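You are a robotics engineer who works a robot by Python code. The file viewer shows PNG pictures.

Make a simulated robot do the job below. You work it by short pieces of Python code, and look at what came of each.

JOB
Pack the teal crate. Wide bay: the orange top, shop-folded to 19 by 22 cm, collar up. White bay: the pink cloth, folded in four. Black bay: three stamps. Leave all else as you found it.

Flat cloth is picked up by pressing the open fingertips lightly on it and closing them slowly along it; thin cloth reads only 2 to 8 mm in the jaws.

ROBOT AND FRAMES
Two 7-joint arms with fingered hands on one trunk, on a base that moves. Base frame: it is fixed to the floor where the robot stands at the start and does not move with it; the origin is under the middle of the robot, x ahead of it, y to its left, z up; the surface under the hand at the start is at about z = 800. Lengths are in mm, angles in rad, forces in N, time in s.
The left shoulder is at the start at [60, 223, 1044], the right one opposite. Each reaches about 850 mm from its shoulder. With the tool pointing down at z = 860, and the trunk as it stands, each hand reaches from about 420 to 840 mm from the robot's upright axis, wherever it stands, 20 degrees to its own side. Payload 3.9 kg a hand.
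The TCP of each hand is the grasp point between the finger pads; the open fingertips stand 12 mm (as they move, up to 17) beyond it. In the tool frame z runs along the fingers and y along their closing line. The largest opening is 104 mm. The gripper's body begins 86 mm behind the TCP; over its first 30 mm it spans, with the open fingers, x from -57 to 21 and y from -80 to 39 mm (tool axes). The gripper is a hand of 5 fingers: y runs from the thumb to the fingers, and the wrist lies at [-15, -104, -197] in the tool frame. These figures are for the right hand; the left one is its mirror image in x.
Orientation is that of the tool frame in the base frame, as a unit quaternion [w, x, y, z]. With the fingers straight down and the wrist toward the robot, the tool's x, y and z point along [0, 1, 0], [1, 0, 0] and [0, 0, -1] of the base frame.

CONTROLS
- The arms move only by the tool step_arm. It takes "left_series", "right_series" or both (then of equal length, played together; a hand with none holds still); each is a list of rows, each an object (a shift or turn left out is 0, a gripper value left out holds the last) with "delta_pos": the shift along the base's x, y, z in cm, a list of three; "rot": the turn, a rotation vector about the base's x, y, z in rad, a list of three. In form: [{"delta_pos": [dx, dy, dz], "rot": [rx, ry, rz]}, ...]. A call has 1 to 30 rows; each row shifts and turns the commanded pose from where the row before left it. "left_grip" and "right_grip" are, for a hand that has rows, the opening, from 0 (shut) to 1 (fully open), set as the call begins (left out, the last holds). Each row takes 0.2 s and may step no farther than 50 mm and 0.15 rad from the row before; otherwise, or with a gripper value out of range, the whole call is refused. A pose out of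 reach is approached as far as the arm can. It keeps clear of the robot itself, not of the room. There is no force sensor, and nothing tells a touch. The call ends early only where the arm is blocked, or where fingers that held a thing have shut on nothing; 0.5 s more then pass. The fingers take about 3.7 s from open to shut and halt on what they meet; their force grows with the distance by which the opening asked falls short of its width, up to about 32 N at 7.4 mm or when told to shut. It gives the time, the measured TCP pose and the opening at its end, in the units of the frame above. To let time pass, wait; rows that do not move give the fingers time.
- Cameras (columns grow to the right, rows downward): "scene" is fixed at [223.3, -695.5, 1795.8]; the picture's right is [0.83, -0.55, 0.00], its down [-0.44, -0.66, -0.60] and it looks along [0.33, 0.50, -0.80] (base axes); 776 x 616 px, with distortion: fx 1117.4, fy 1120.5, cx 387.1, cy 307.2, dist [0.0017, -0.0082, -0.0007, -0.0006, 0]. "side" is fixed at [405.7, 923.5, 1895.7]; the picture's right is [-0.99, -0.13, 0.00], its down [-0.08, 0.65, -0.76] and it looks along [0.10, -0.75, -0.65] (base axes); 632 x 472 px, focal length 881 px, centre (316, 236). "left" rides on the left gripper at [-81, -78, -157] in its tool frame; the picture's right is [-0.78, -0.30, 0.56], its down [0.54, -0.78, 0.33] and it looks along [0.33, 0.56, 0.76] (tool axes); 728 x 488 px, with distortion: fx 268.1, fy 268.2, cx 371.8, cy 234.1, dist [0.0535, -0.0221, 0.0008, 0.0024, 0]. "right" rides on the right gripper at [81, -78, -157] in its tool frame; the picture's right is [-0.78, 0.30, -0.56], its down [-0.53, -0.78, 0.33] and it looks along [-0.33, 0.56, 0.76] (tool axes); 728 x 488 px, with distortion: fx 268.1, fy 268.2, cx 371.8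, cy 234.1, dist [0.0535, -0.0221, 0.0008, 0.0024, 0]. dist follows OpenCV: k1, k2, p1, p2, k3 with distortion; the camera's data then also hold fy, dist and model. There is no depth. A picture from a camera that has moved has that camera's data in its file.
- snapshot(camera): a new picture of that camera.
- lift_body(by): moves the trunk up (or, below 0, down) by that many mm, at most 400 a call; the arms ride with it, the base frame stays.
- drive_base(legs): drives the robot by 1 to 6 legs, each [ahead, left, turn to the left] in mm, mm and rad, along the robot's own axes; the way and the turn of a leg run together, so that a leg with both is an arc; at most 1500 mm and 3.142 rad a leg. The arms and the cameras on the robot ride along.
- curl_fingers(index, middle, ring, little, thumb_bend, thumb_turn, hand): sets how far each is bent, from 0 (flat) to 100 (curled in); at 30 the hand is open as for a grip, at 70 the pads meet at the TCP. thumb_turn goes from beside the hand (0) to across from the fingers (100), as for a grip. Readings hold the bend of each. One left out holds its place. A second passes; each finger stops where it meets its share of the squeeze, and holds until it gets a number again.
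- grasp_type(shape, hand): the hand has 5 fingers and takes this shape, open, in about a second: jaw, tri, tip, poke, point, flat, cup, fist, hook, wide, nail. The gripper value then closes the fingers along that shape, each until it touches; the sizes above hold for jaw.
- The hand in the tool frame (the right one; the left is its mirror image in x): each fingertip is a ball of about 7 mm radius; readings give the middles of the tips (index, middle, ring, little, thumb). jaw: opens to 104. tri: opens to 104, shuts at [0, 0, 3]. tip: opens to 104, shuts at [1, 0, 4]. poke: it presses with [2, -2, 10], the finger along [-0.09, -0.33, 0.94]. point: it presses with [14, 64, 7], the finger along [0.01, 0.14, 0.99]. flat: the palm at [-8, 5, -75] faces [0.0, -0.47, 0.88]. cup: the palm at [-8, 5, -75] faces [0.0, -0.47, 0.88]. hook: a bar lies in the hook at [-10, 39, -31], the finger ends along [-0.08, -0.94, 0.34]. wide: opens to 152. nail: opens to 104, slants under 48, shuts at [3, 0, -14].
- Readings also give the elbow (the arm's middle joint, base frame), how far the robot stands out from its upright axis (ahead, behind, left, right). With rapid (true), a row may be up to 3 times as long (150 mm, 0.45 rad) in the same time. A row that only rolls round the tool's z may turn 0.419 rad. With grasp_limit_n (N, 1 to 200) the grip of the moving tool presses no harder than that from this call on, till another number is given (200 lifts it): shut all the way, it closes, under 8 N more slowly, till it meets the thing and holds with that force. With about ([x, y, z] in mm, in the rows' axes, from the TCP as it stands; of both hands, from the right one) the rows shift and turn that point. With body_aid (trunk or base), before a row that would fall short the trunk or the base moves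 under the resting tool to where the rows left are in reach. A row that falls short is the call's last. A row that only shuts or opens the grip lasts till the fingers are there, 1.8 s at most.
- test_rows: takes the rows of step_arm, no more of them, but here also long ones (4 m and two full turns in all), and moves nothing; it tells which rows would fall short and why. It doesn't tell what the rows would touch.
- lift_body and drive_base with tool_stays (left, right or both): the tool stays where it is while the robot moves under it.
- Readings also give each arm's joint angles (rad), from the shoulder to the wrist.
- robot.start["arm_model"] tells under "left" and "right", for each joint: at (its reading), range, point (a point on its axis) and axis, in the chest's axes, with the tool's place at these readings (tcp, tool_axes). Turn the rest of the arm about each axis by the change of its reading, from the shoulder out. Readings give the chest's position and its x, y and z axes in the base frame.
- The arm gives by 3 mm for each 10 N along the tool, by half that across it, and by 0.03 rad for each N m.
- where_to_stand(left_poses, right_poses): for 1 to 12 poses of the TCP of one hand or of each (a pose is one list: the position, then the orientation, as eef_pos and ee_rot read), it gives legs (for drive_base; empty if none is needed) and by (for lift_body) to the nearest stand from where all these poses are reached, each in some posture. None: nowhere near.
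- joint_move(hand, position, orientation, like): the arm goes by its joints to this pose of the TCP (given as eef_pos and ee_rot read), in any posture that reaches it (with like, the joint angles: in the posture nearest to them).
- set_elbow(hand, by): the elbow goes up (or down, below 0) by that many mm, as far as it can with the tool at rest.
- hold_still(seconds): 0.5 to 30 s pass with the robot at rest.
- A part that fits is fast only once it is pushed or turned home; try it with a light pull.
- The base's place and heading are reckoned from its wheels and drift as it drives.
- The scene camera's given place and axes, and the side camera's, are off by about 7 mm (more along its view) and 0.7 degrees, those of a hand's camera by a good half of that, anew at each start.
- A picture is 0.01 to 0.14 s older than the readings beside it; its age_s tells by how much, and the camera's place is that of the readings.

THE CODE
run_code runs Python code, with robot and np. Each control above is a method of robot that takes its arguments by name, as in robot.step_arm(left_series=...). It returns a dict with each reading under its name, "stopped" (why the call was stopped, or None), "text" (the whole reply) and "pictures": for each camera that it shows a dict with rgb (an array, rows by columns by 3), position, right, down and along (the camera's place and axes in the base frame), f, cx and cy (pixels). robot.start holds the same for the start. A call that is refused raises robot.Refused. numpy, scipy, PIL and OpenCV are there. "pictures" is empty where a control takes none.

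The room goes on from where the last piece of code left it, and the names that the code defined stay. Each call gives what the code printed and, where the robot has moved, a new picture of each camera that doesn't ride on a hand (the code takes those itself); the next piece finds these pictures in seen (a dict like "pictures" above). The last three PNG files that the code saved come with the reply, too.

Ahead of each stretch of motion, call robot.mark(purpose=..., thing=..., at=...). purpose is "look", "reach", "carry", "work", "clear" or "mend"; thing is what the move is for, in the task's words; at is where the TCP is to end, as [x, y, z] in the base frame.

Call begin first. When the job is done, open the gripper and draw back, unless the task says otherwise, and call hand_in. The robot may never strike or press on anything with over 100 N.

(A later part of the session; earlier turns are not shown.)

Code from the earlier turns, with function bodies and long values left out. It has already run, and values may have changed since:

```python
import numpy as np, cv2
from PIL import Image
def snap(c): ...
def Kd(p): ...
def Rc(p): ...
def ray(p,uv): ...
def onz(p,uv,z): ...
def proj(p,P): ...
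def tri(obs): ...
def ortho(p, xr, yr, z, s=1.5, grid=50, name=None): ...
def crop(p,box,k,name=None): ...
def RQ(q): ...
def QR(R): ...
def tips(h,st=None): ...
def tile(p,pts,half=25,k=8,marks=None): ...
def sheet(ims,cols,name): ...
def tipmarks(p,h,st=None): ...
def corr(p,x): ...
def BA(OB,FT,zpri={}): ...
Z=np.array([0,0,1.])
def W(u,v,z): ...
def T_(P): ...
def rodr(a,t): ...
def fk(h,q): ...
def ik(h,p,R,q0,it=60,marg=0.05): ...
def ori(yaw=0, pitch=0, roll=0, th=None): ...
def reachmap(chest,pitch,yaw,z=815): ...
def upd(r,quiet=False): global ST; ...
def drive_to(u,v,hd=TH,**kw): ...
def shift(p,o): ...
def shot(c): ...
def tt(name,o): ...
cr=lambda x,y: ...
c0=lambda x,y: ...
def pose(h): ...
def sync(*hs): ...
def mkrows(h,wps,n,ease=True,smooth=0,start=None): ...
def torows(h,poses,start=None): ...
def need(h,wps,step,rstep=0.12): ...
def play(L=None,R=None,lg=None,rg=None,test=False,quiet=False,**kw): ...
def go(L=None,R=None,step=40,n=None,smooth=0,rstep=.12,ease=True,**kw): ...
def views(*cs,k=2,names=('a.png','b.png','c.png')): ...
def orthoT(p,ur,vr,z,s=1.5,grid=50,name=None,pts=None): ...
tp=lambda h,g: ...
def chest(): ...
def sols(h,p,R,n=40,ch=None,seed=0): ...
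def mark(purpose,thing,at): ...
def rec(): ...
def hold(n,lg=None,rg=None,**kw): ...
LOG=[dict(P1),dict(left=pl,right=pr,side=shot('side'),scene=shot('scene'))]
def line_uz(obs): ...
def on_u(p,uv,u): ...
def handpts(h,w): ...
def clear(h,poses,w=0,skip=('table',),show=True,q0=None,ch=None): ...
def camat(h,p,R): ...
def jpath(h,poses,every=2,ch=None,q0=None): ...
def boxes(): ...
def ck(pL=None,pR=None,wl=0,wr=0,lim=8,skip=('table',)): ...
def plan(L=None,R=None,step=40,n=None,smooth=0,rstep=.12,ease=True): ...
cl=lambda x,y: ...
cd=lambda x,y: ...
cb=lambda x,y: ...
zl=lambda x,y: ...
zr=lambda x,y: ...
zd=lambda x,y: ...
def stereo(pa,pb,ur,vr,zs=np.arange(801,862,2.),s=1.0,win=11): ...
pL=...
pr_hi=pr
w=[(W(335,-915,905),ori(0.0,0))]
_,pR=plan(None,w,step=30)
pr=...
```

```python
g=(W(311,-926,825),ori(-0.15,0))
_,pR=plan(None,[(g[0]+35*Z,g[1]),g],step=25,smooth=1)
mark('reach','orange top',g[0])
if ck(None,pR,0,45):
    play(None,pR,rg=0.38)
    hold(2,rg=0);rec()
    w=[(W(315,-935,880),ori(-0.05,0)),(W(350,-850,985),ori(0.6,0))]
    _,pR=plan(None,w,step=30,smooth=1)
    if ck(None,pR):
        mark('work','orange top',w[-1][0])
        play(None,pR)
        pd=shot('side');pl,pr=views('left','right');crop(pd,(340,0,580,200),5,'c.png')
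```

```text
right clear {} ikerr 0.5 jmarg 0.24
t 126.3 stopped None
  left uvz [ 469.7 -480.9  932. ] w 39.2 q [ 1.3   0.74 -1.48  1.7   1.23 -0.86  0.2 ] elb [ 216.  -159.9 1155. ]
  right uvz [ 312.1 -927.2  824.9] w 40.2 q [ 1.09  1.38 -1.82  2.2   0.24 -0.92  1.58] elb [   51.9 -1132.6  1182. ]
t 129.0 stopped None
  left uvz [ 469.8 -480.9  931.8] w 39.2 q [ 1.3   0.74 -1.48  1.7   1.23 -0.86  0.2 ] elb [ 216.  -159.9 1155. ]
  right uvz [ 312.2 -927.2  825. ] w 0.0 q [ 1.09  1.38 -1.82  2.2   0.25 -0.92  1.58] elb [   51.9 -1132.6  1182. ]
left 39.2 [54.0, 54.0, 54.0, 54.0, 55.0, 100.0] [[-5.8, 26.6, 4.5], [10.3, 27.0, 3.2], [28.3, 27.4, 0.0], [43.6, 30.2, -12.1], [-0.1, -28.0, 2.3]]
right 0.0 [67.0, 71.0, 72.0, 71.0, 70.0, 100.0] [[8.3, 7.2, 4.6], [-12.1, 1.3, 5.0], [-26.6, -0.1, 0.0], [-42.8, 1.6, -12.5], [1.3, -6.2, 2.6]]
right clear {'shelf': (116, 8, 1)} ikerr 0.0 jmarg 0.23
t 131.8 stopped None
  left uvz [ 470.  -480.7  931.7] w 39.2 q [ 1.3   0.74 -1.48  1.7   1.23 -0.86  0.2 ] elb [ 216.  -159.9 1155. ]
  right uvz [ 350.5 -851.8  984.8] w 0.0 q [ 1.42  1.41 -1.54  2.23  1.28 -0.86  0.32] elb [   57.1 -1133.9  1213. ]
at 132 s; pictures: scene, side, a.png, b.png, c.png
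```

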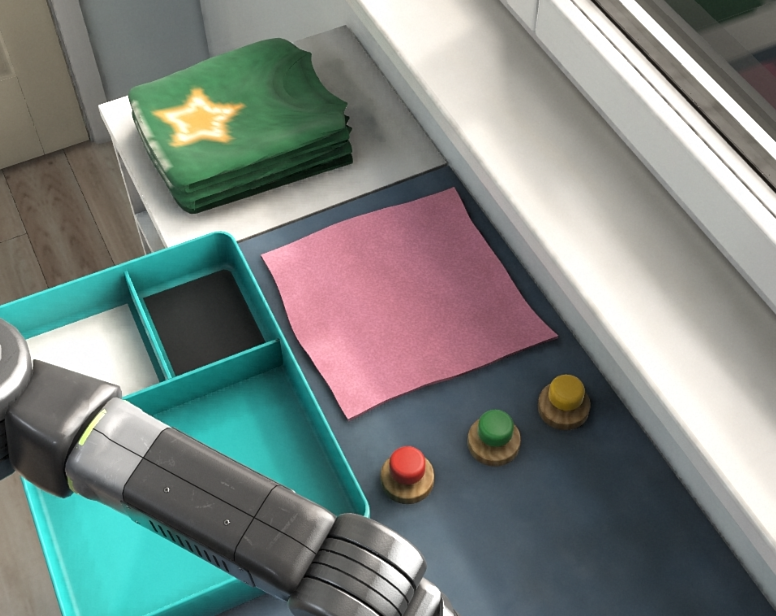

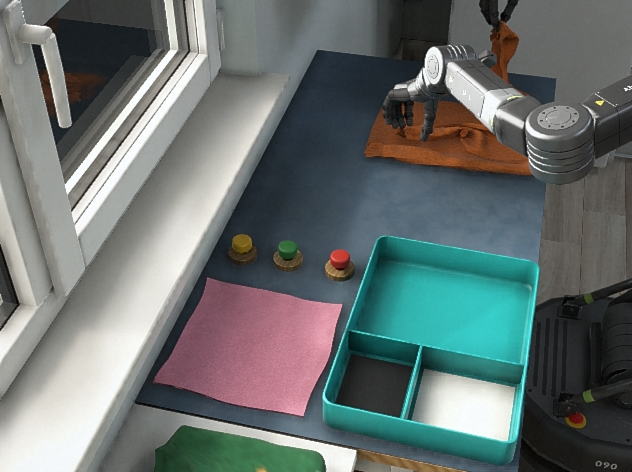

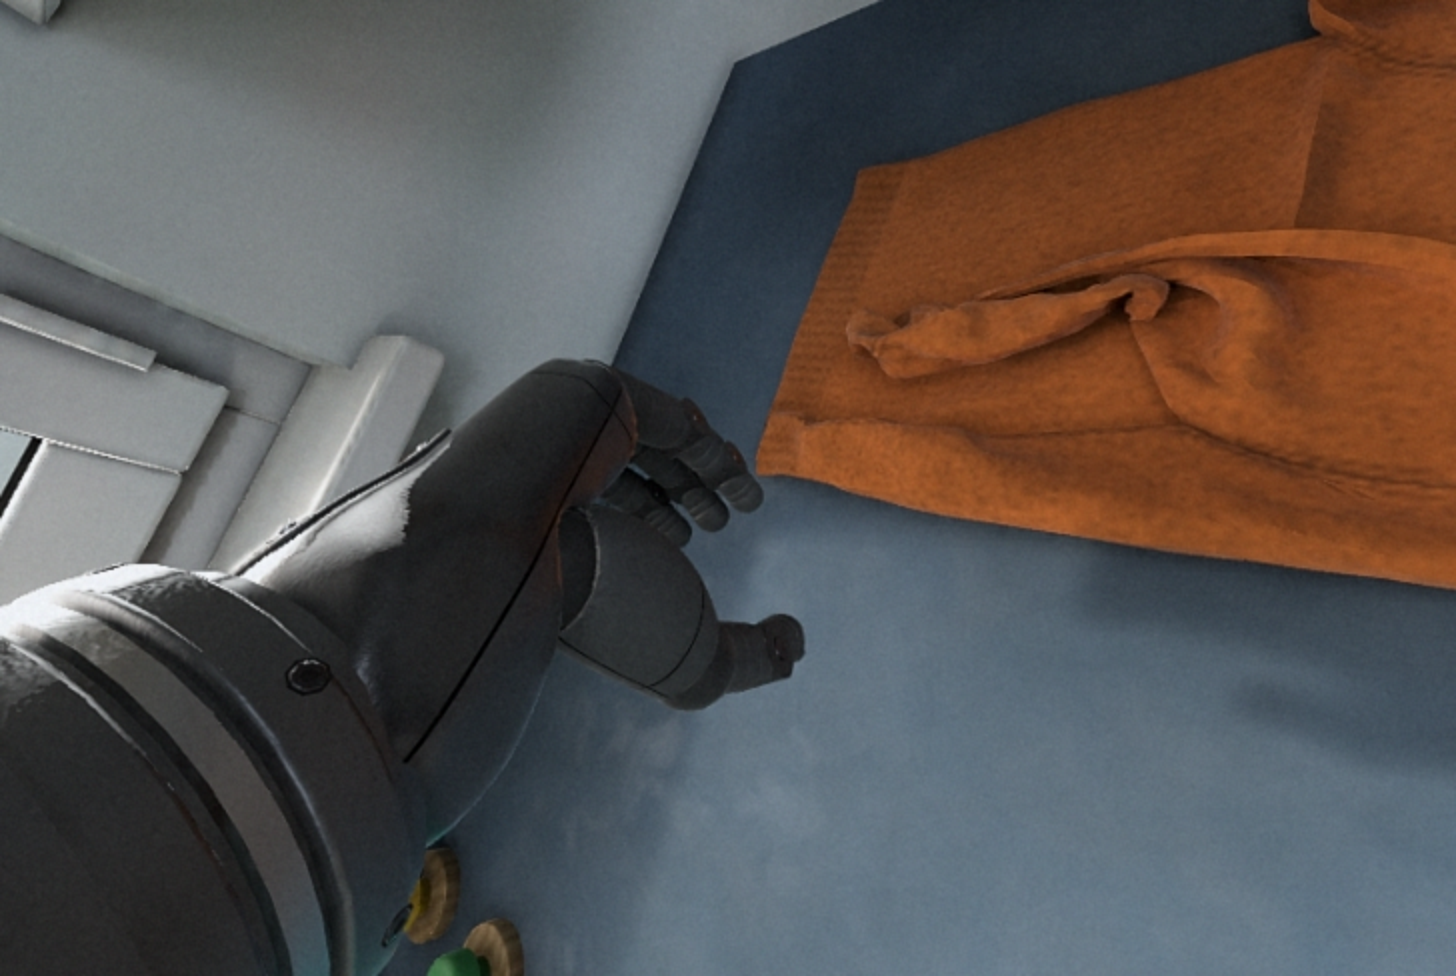

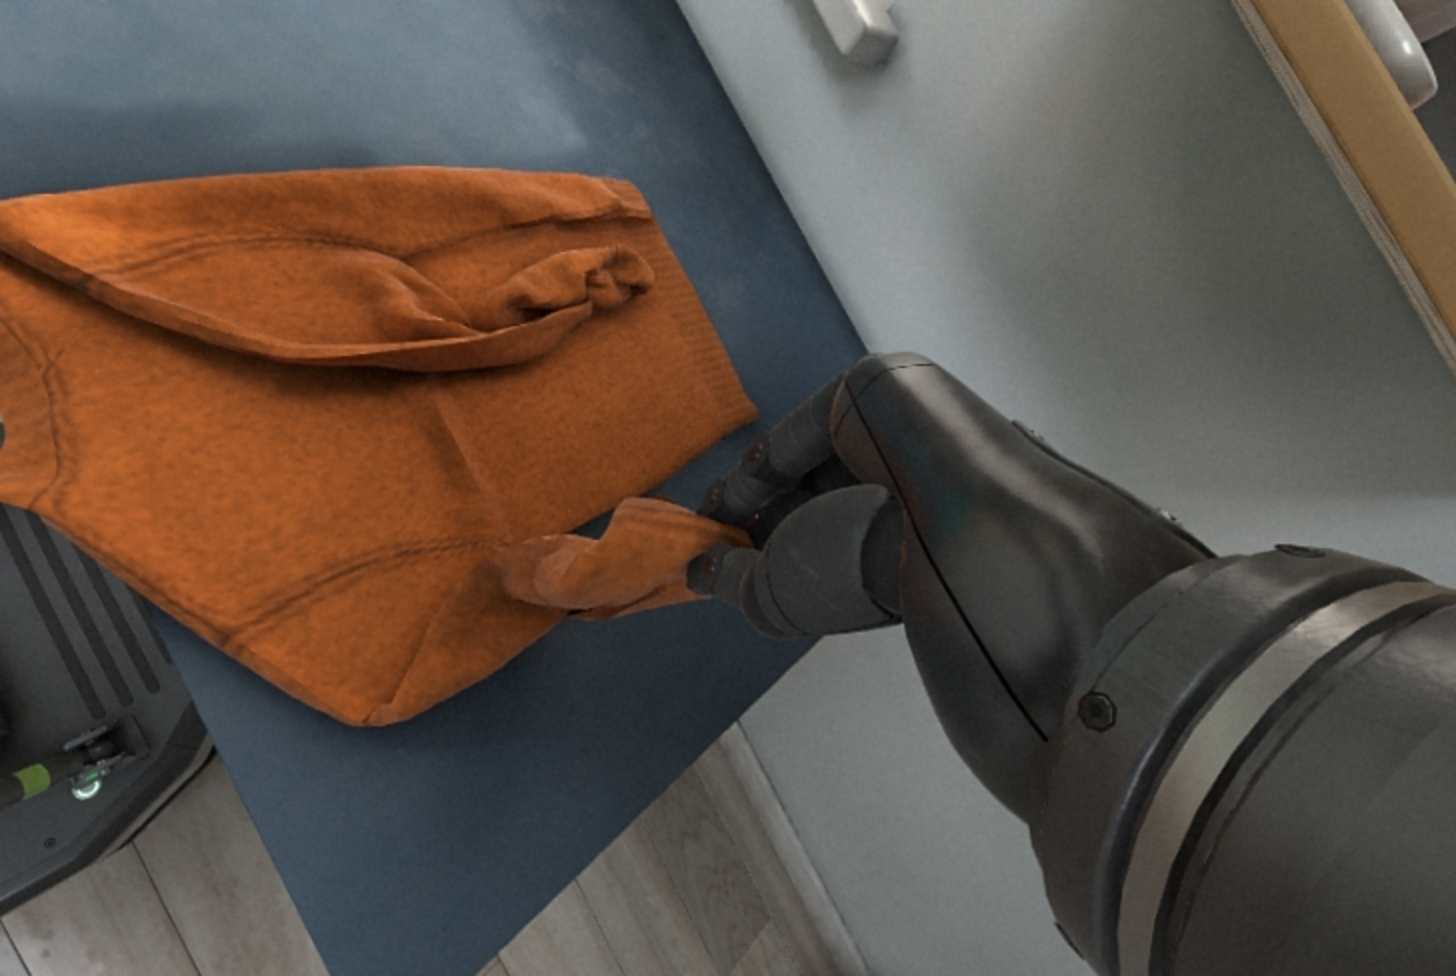

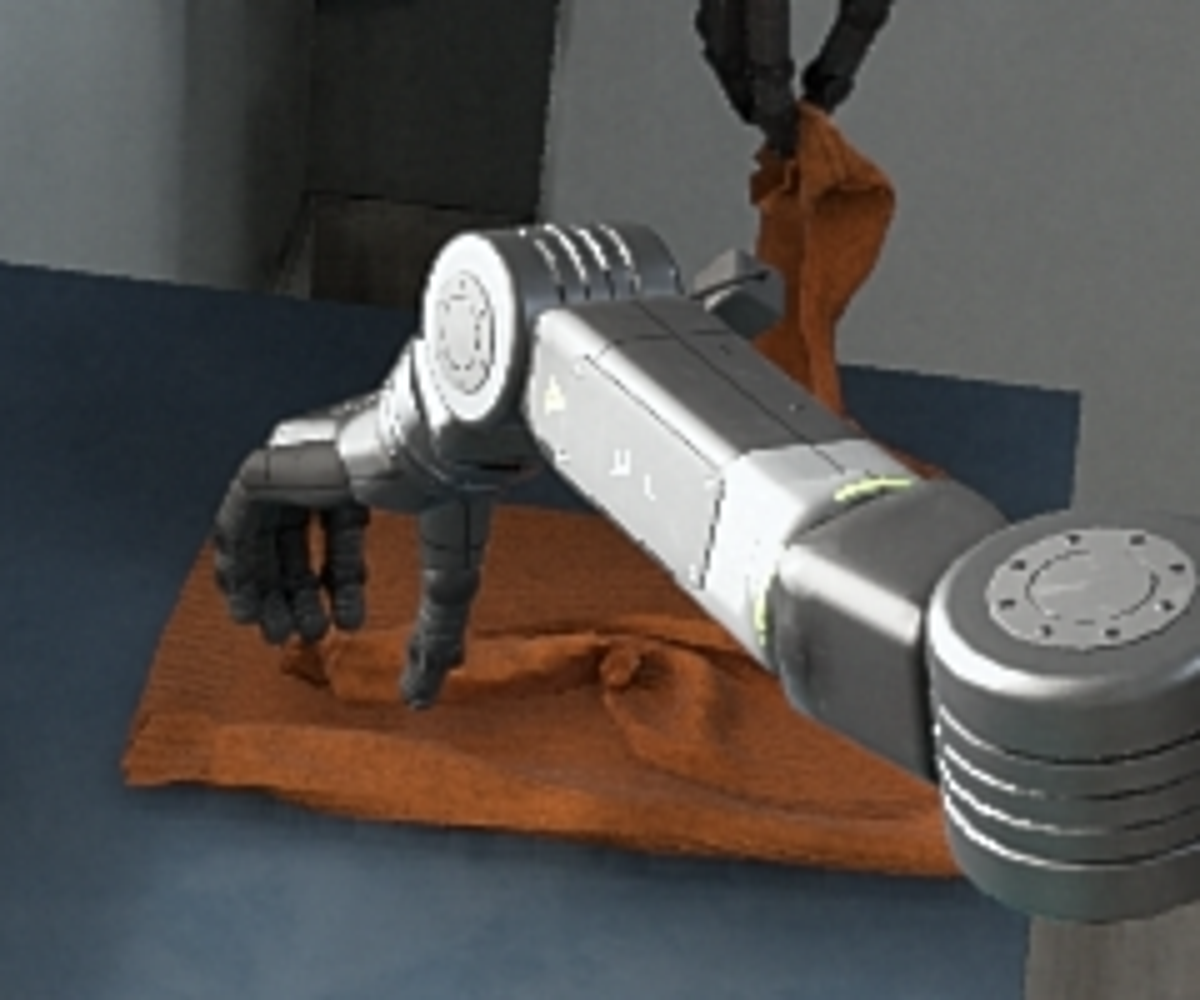

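```python
wR=[(W(365,-760,1045),ori(0.9,0.05)),(W(380,-650,1050),ori(1.1,0.05)),(W(385,-570,1005),ori(1.2,0.05))]
wL=[(W(430,-330,980),ori(-0.8,0)),(W(400,-250,985),ori(-0.8,0))]
pL,pR=plan(wL,wR,step=30,smooth=2)
if ck(pL,pR,40,0):
    mark('work','orange top',wR[-1][0])
    play(pL,pR)
    pd=shot('side');pl,pr=views('left','right')
    sheet([orthoT(p,(160,620),(-880,-500),810,s=2.0,grid=20) for p in (pl,pr)],2,'c.png')
```

```text
left clear {'crate': (114, 10, 16)} ikerr 0.5 jmarg 0.68
right clear {'shelf': (66, 8, 1)} ikerr 0.0 jmarg 0.28
t 135.9 stopped None
  left uvz [ 399.1 -250.5  986.6] w 39.2 q [ 1.28  1.35 -1.34  1.82  1.75 -0.92 -0.45] elb [  55.1  -52.4 1202. ]
  right uvz [ 385.5 -571.  1005.5] w 0.0 q [ 1.49  0.58 -1.54  1.9   1.37 -0.89  0.18] elb [ 266.4 -973.1 1200. ]
at 139 s; pictures: scene, side, a.png, b.png, c.png
```

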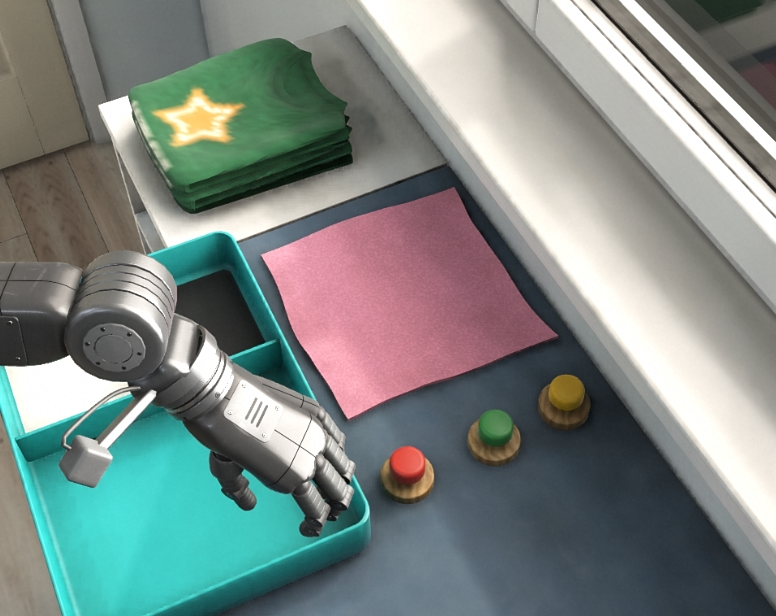

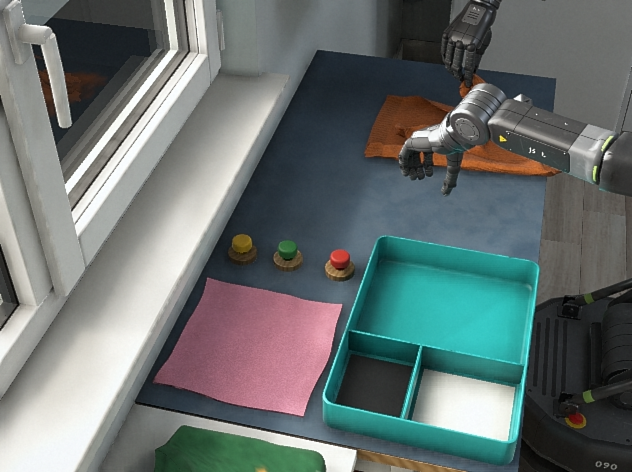

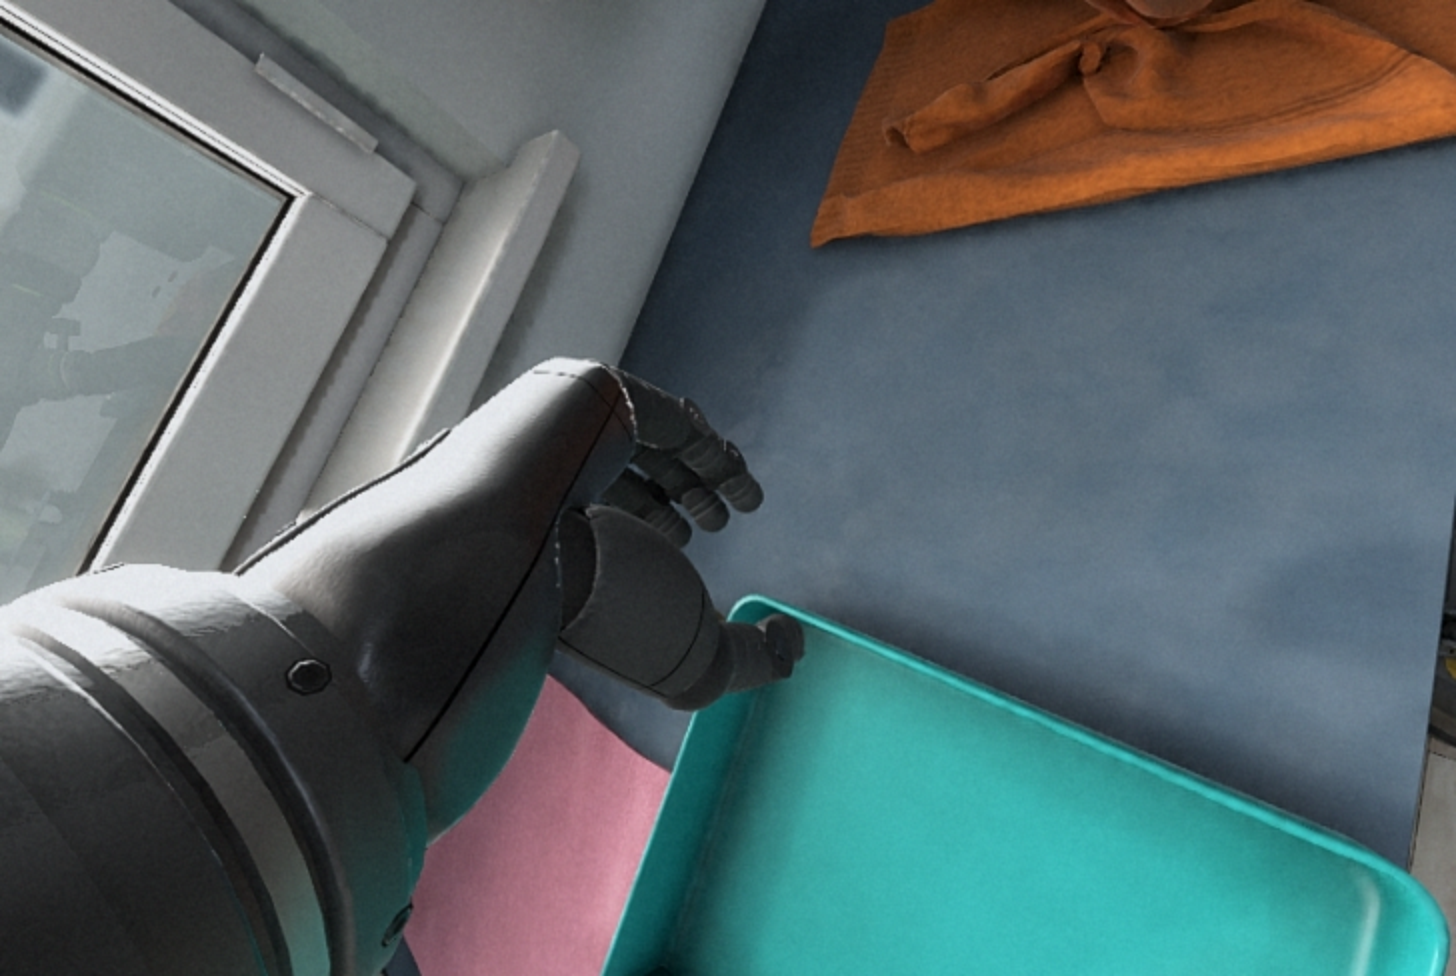

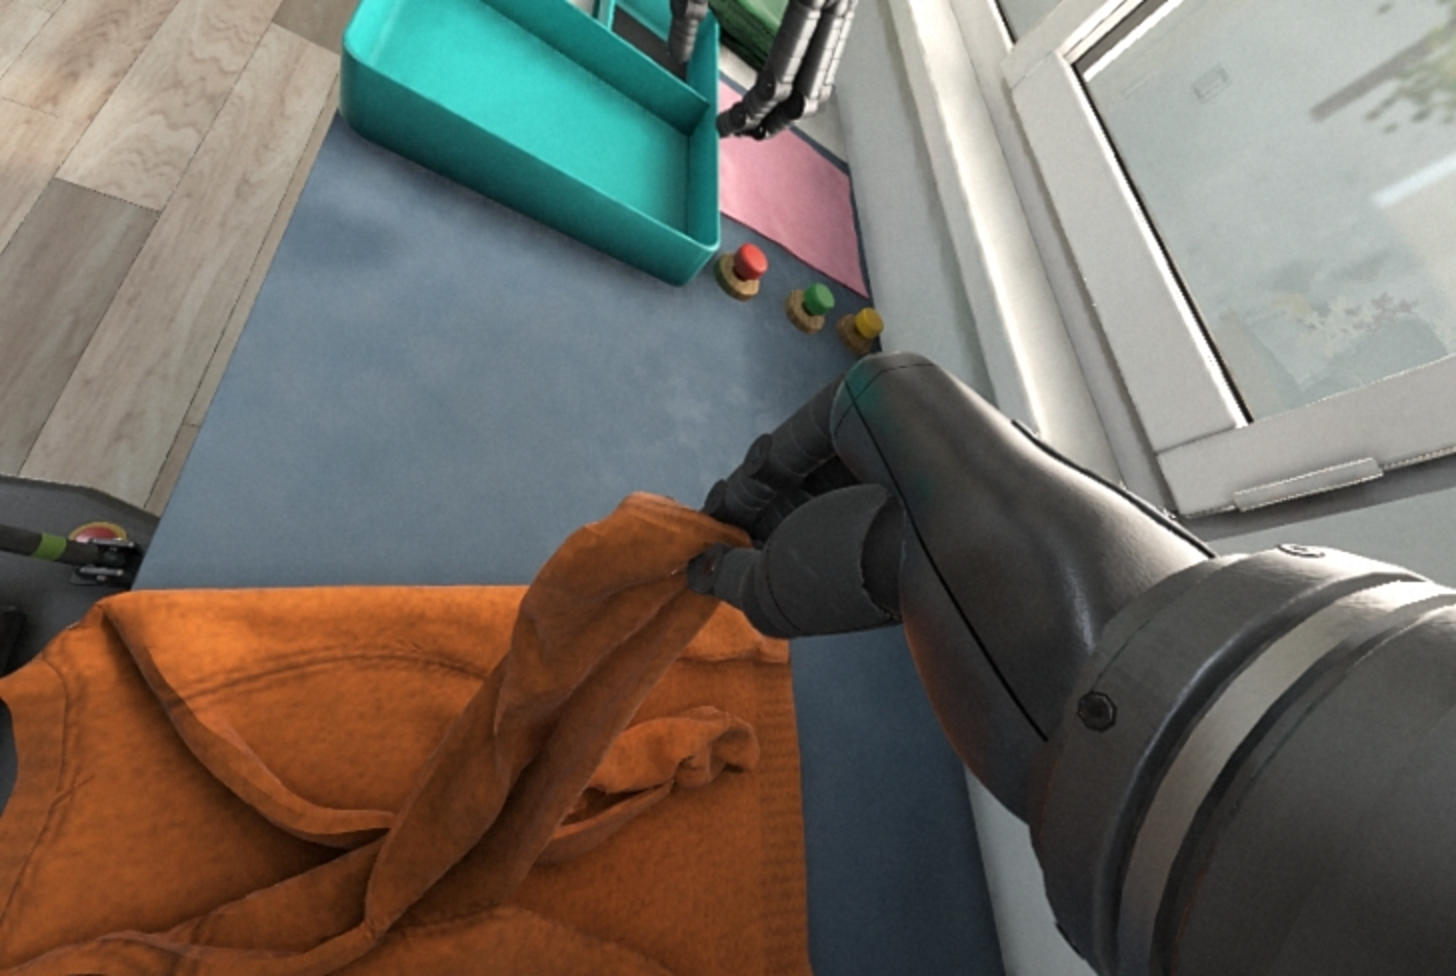

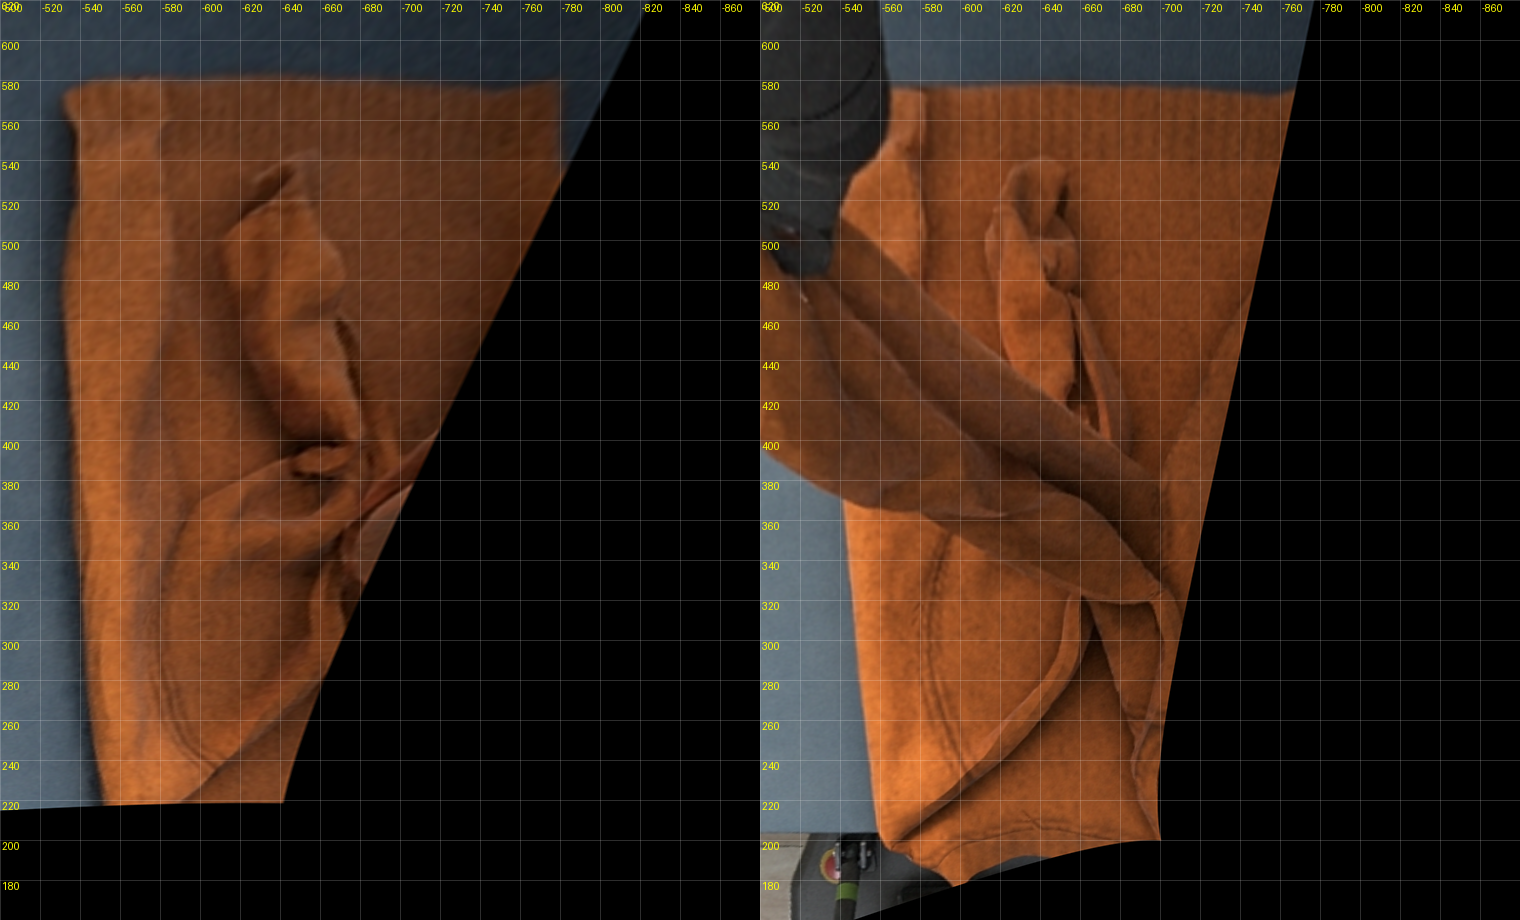

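```python
wR=[(W(362,-525,965),ori(1.2,0.0)),(W(352,-497,925),ori(1.2,-0.1))]
wL=[(W(400,-250,1010),ori(-1.0,0.35))]
pL,pR=plan(wL,wR,step=22,smooth=1)
if ck(pL,pR,40,0):
    mark('work','orange top',wR[-1][0])
    play(pL,pR)
    pd=shot('side');pl,pr=views('left','right')
    sheet([orthoT(p,(160,620),(-820,-500),820,s=2.0,grid=20) for p in (pl,pd)],2,'c.png')
```

```text
left clear {'crate': (117, 0, 16)} ikerr 0.4 jmarg 0.49
right clear {'shelf': (76, 0, 2)} ikerr 0.5 jmarg 0.62
t 145.3 stopped None
  left uvz [ 399.4 -250.3 1011.4] w 39.2 q [ 1.12  1.43 -1.25  1.72  2.38 -0.82 -1.16] elb [  27.   -45.9 1202. ]
  right uvz [ 352.6 -498.   925.1] w 0.0 q [ 1.41  0.28 -1.66  1.75  1.19 -0.95  0.38] elb [ 296.  -881.6 1169. ]
at 146 s; pictures: scene, side, a.png, b.png, c.png
```

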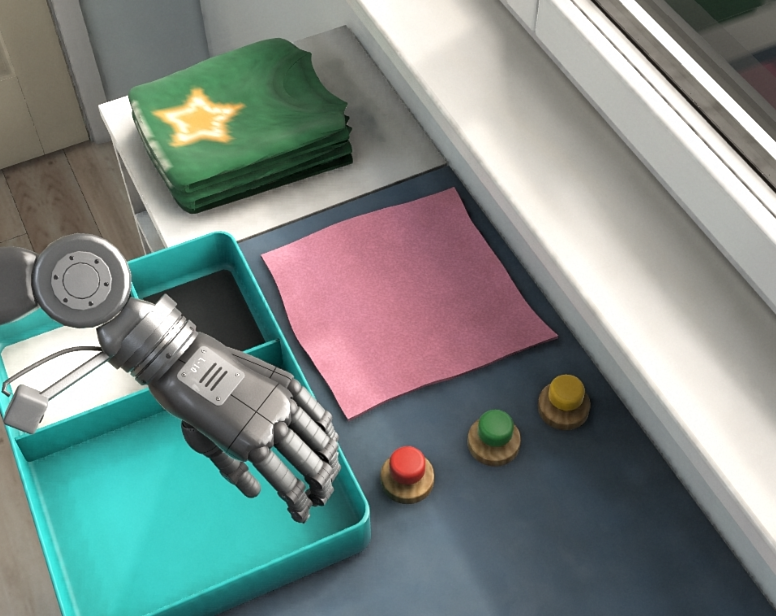

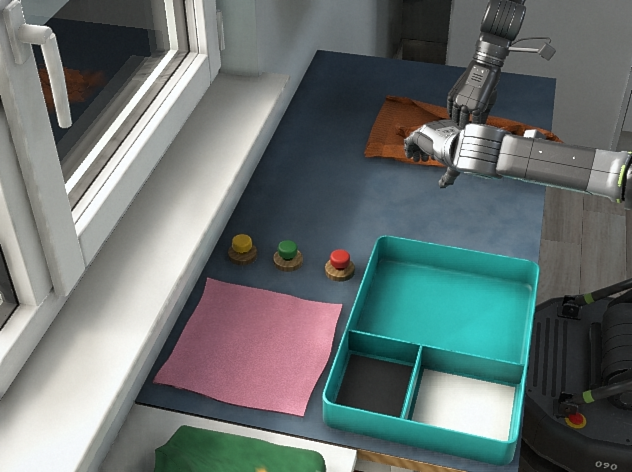

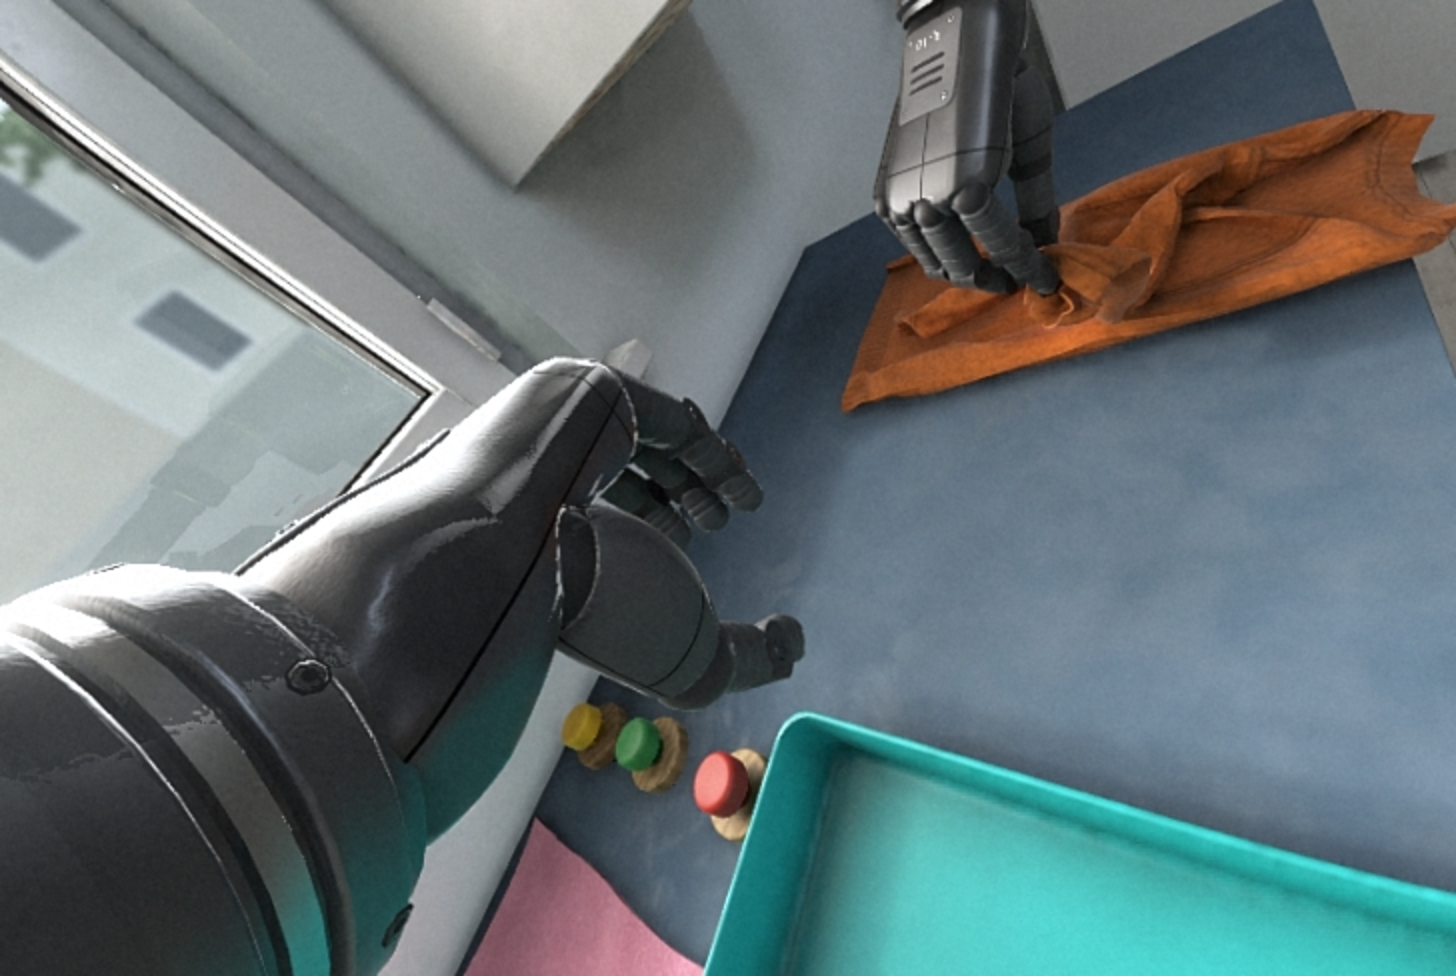

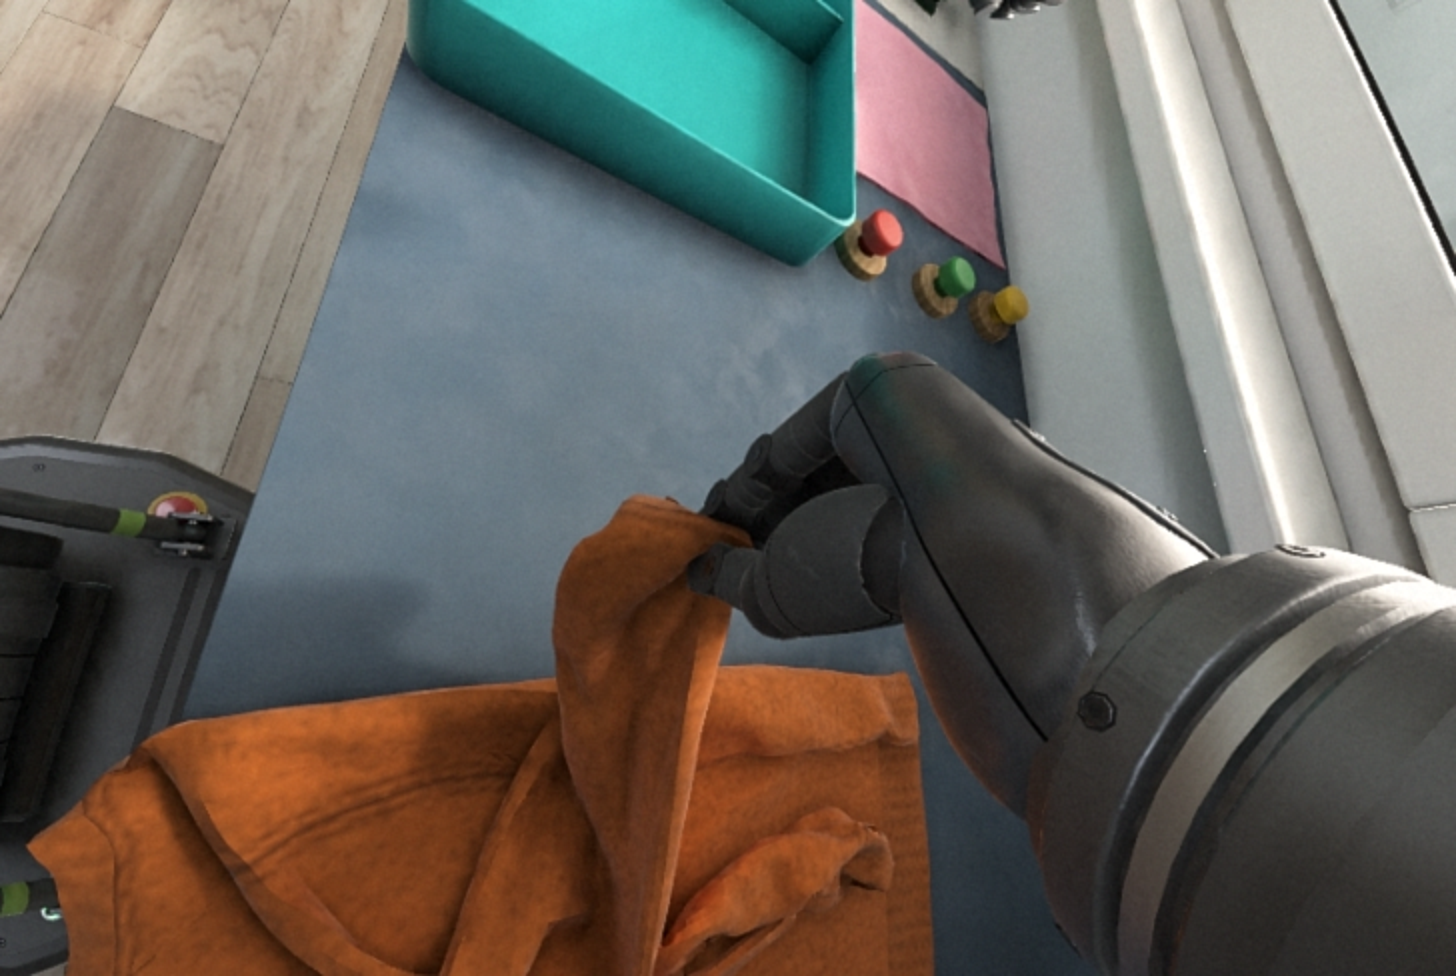

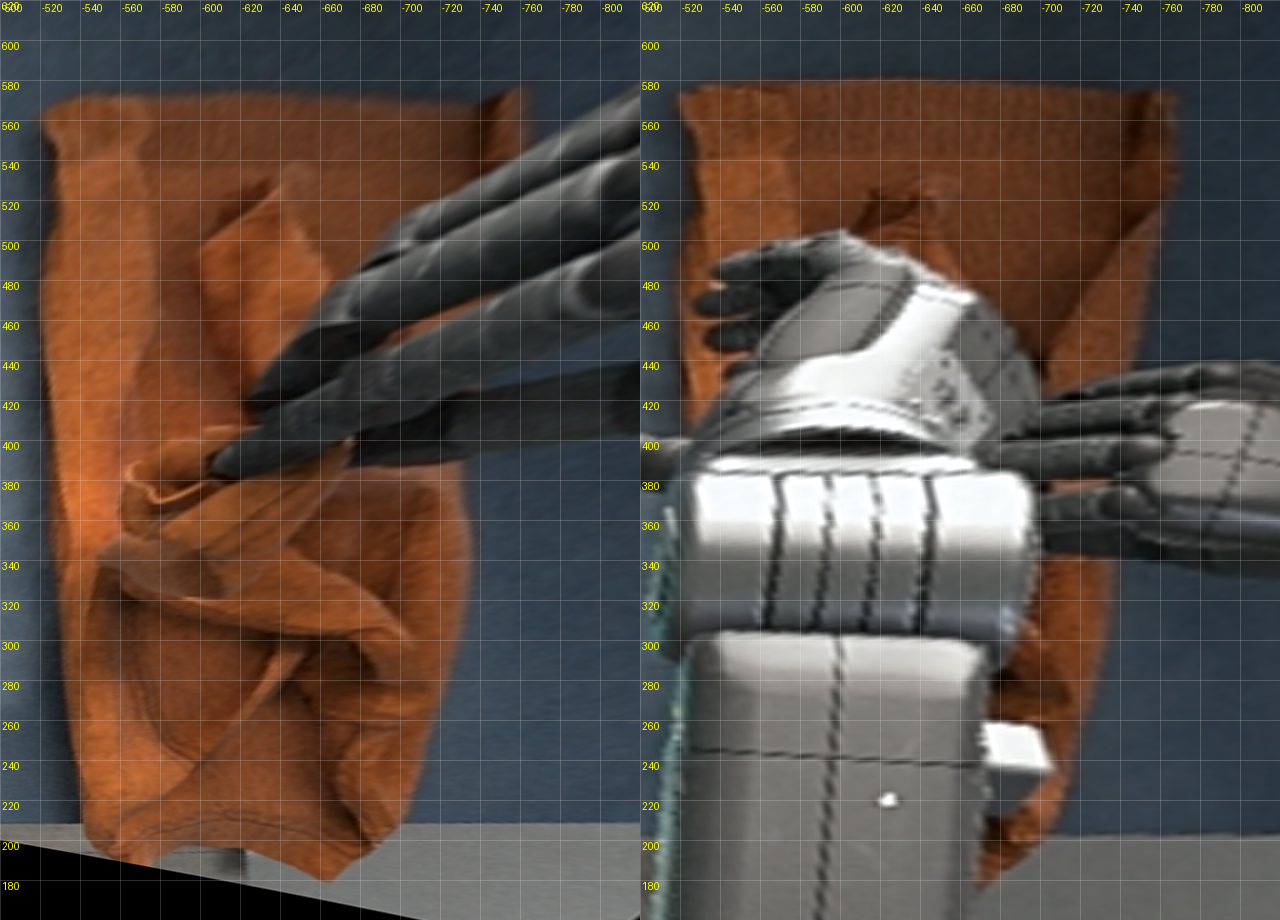

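```python
wR=[(W(420,-560,905),ori(1.4,0.0)),(W(470,-630,880),ori(1.55,0.0))]
_,pR=plan(None,wR,step=25,smooth=2)
if ck(None,pR,40,0):
    mark('work','orange top',wR[-1][0])
    play(None,pR)
    pd=shot('side');pl,pr=views('left','right')
    sheet([orthoT(p,(160,620),(-820,-500),815,s=2.0,grid=20) for p in (pl,pr)],2,'c.png')
```

```text
right clear {'shelf': (16, 8, 20)} ikerr 0.0 jmarg 0.72
t 147.7 stopped None
  left uvz [ 399.7 -250.4 1011.2] w 39.2 q [ 1.12  1.44 -1.25  1.71  2.38 -0.82 -1.16] elb [  27.   -45.9 1202. ]
  right uvz [ 470.5 -630.9  880.5] w 0.0 q [ 1.26  0.48 -1.51  1.28  1.82 -0.96 -0.91] elb [ 266.7 -943.8 1132. ]
at 148 s; pictures: scene, side, a.png, b.png, c.png
```

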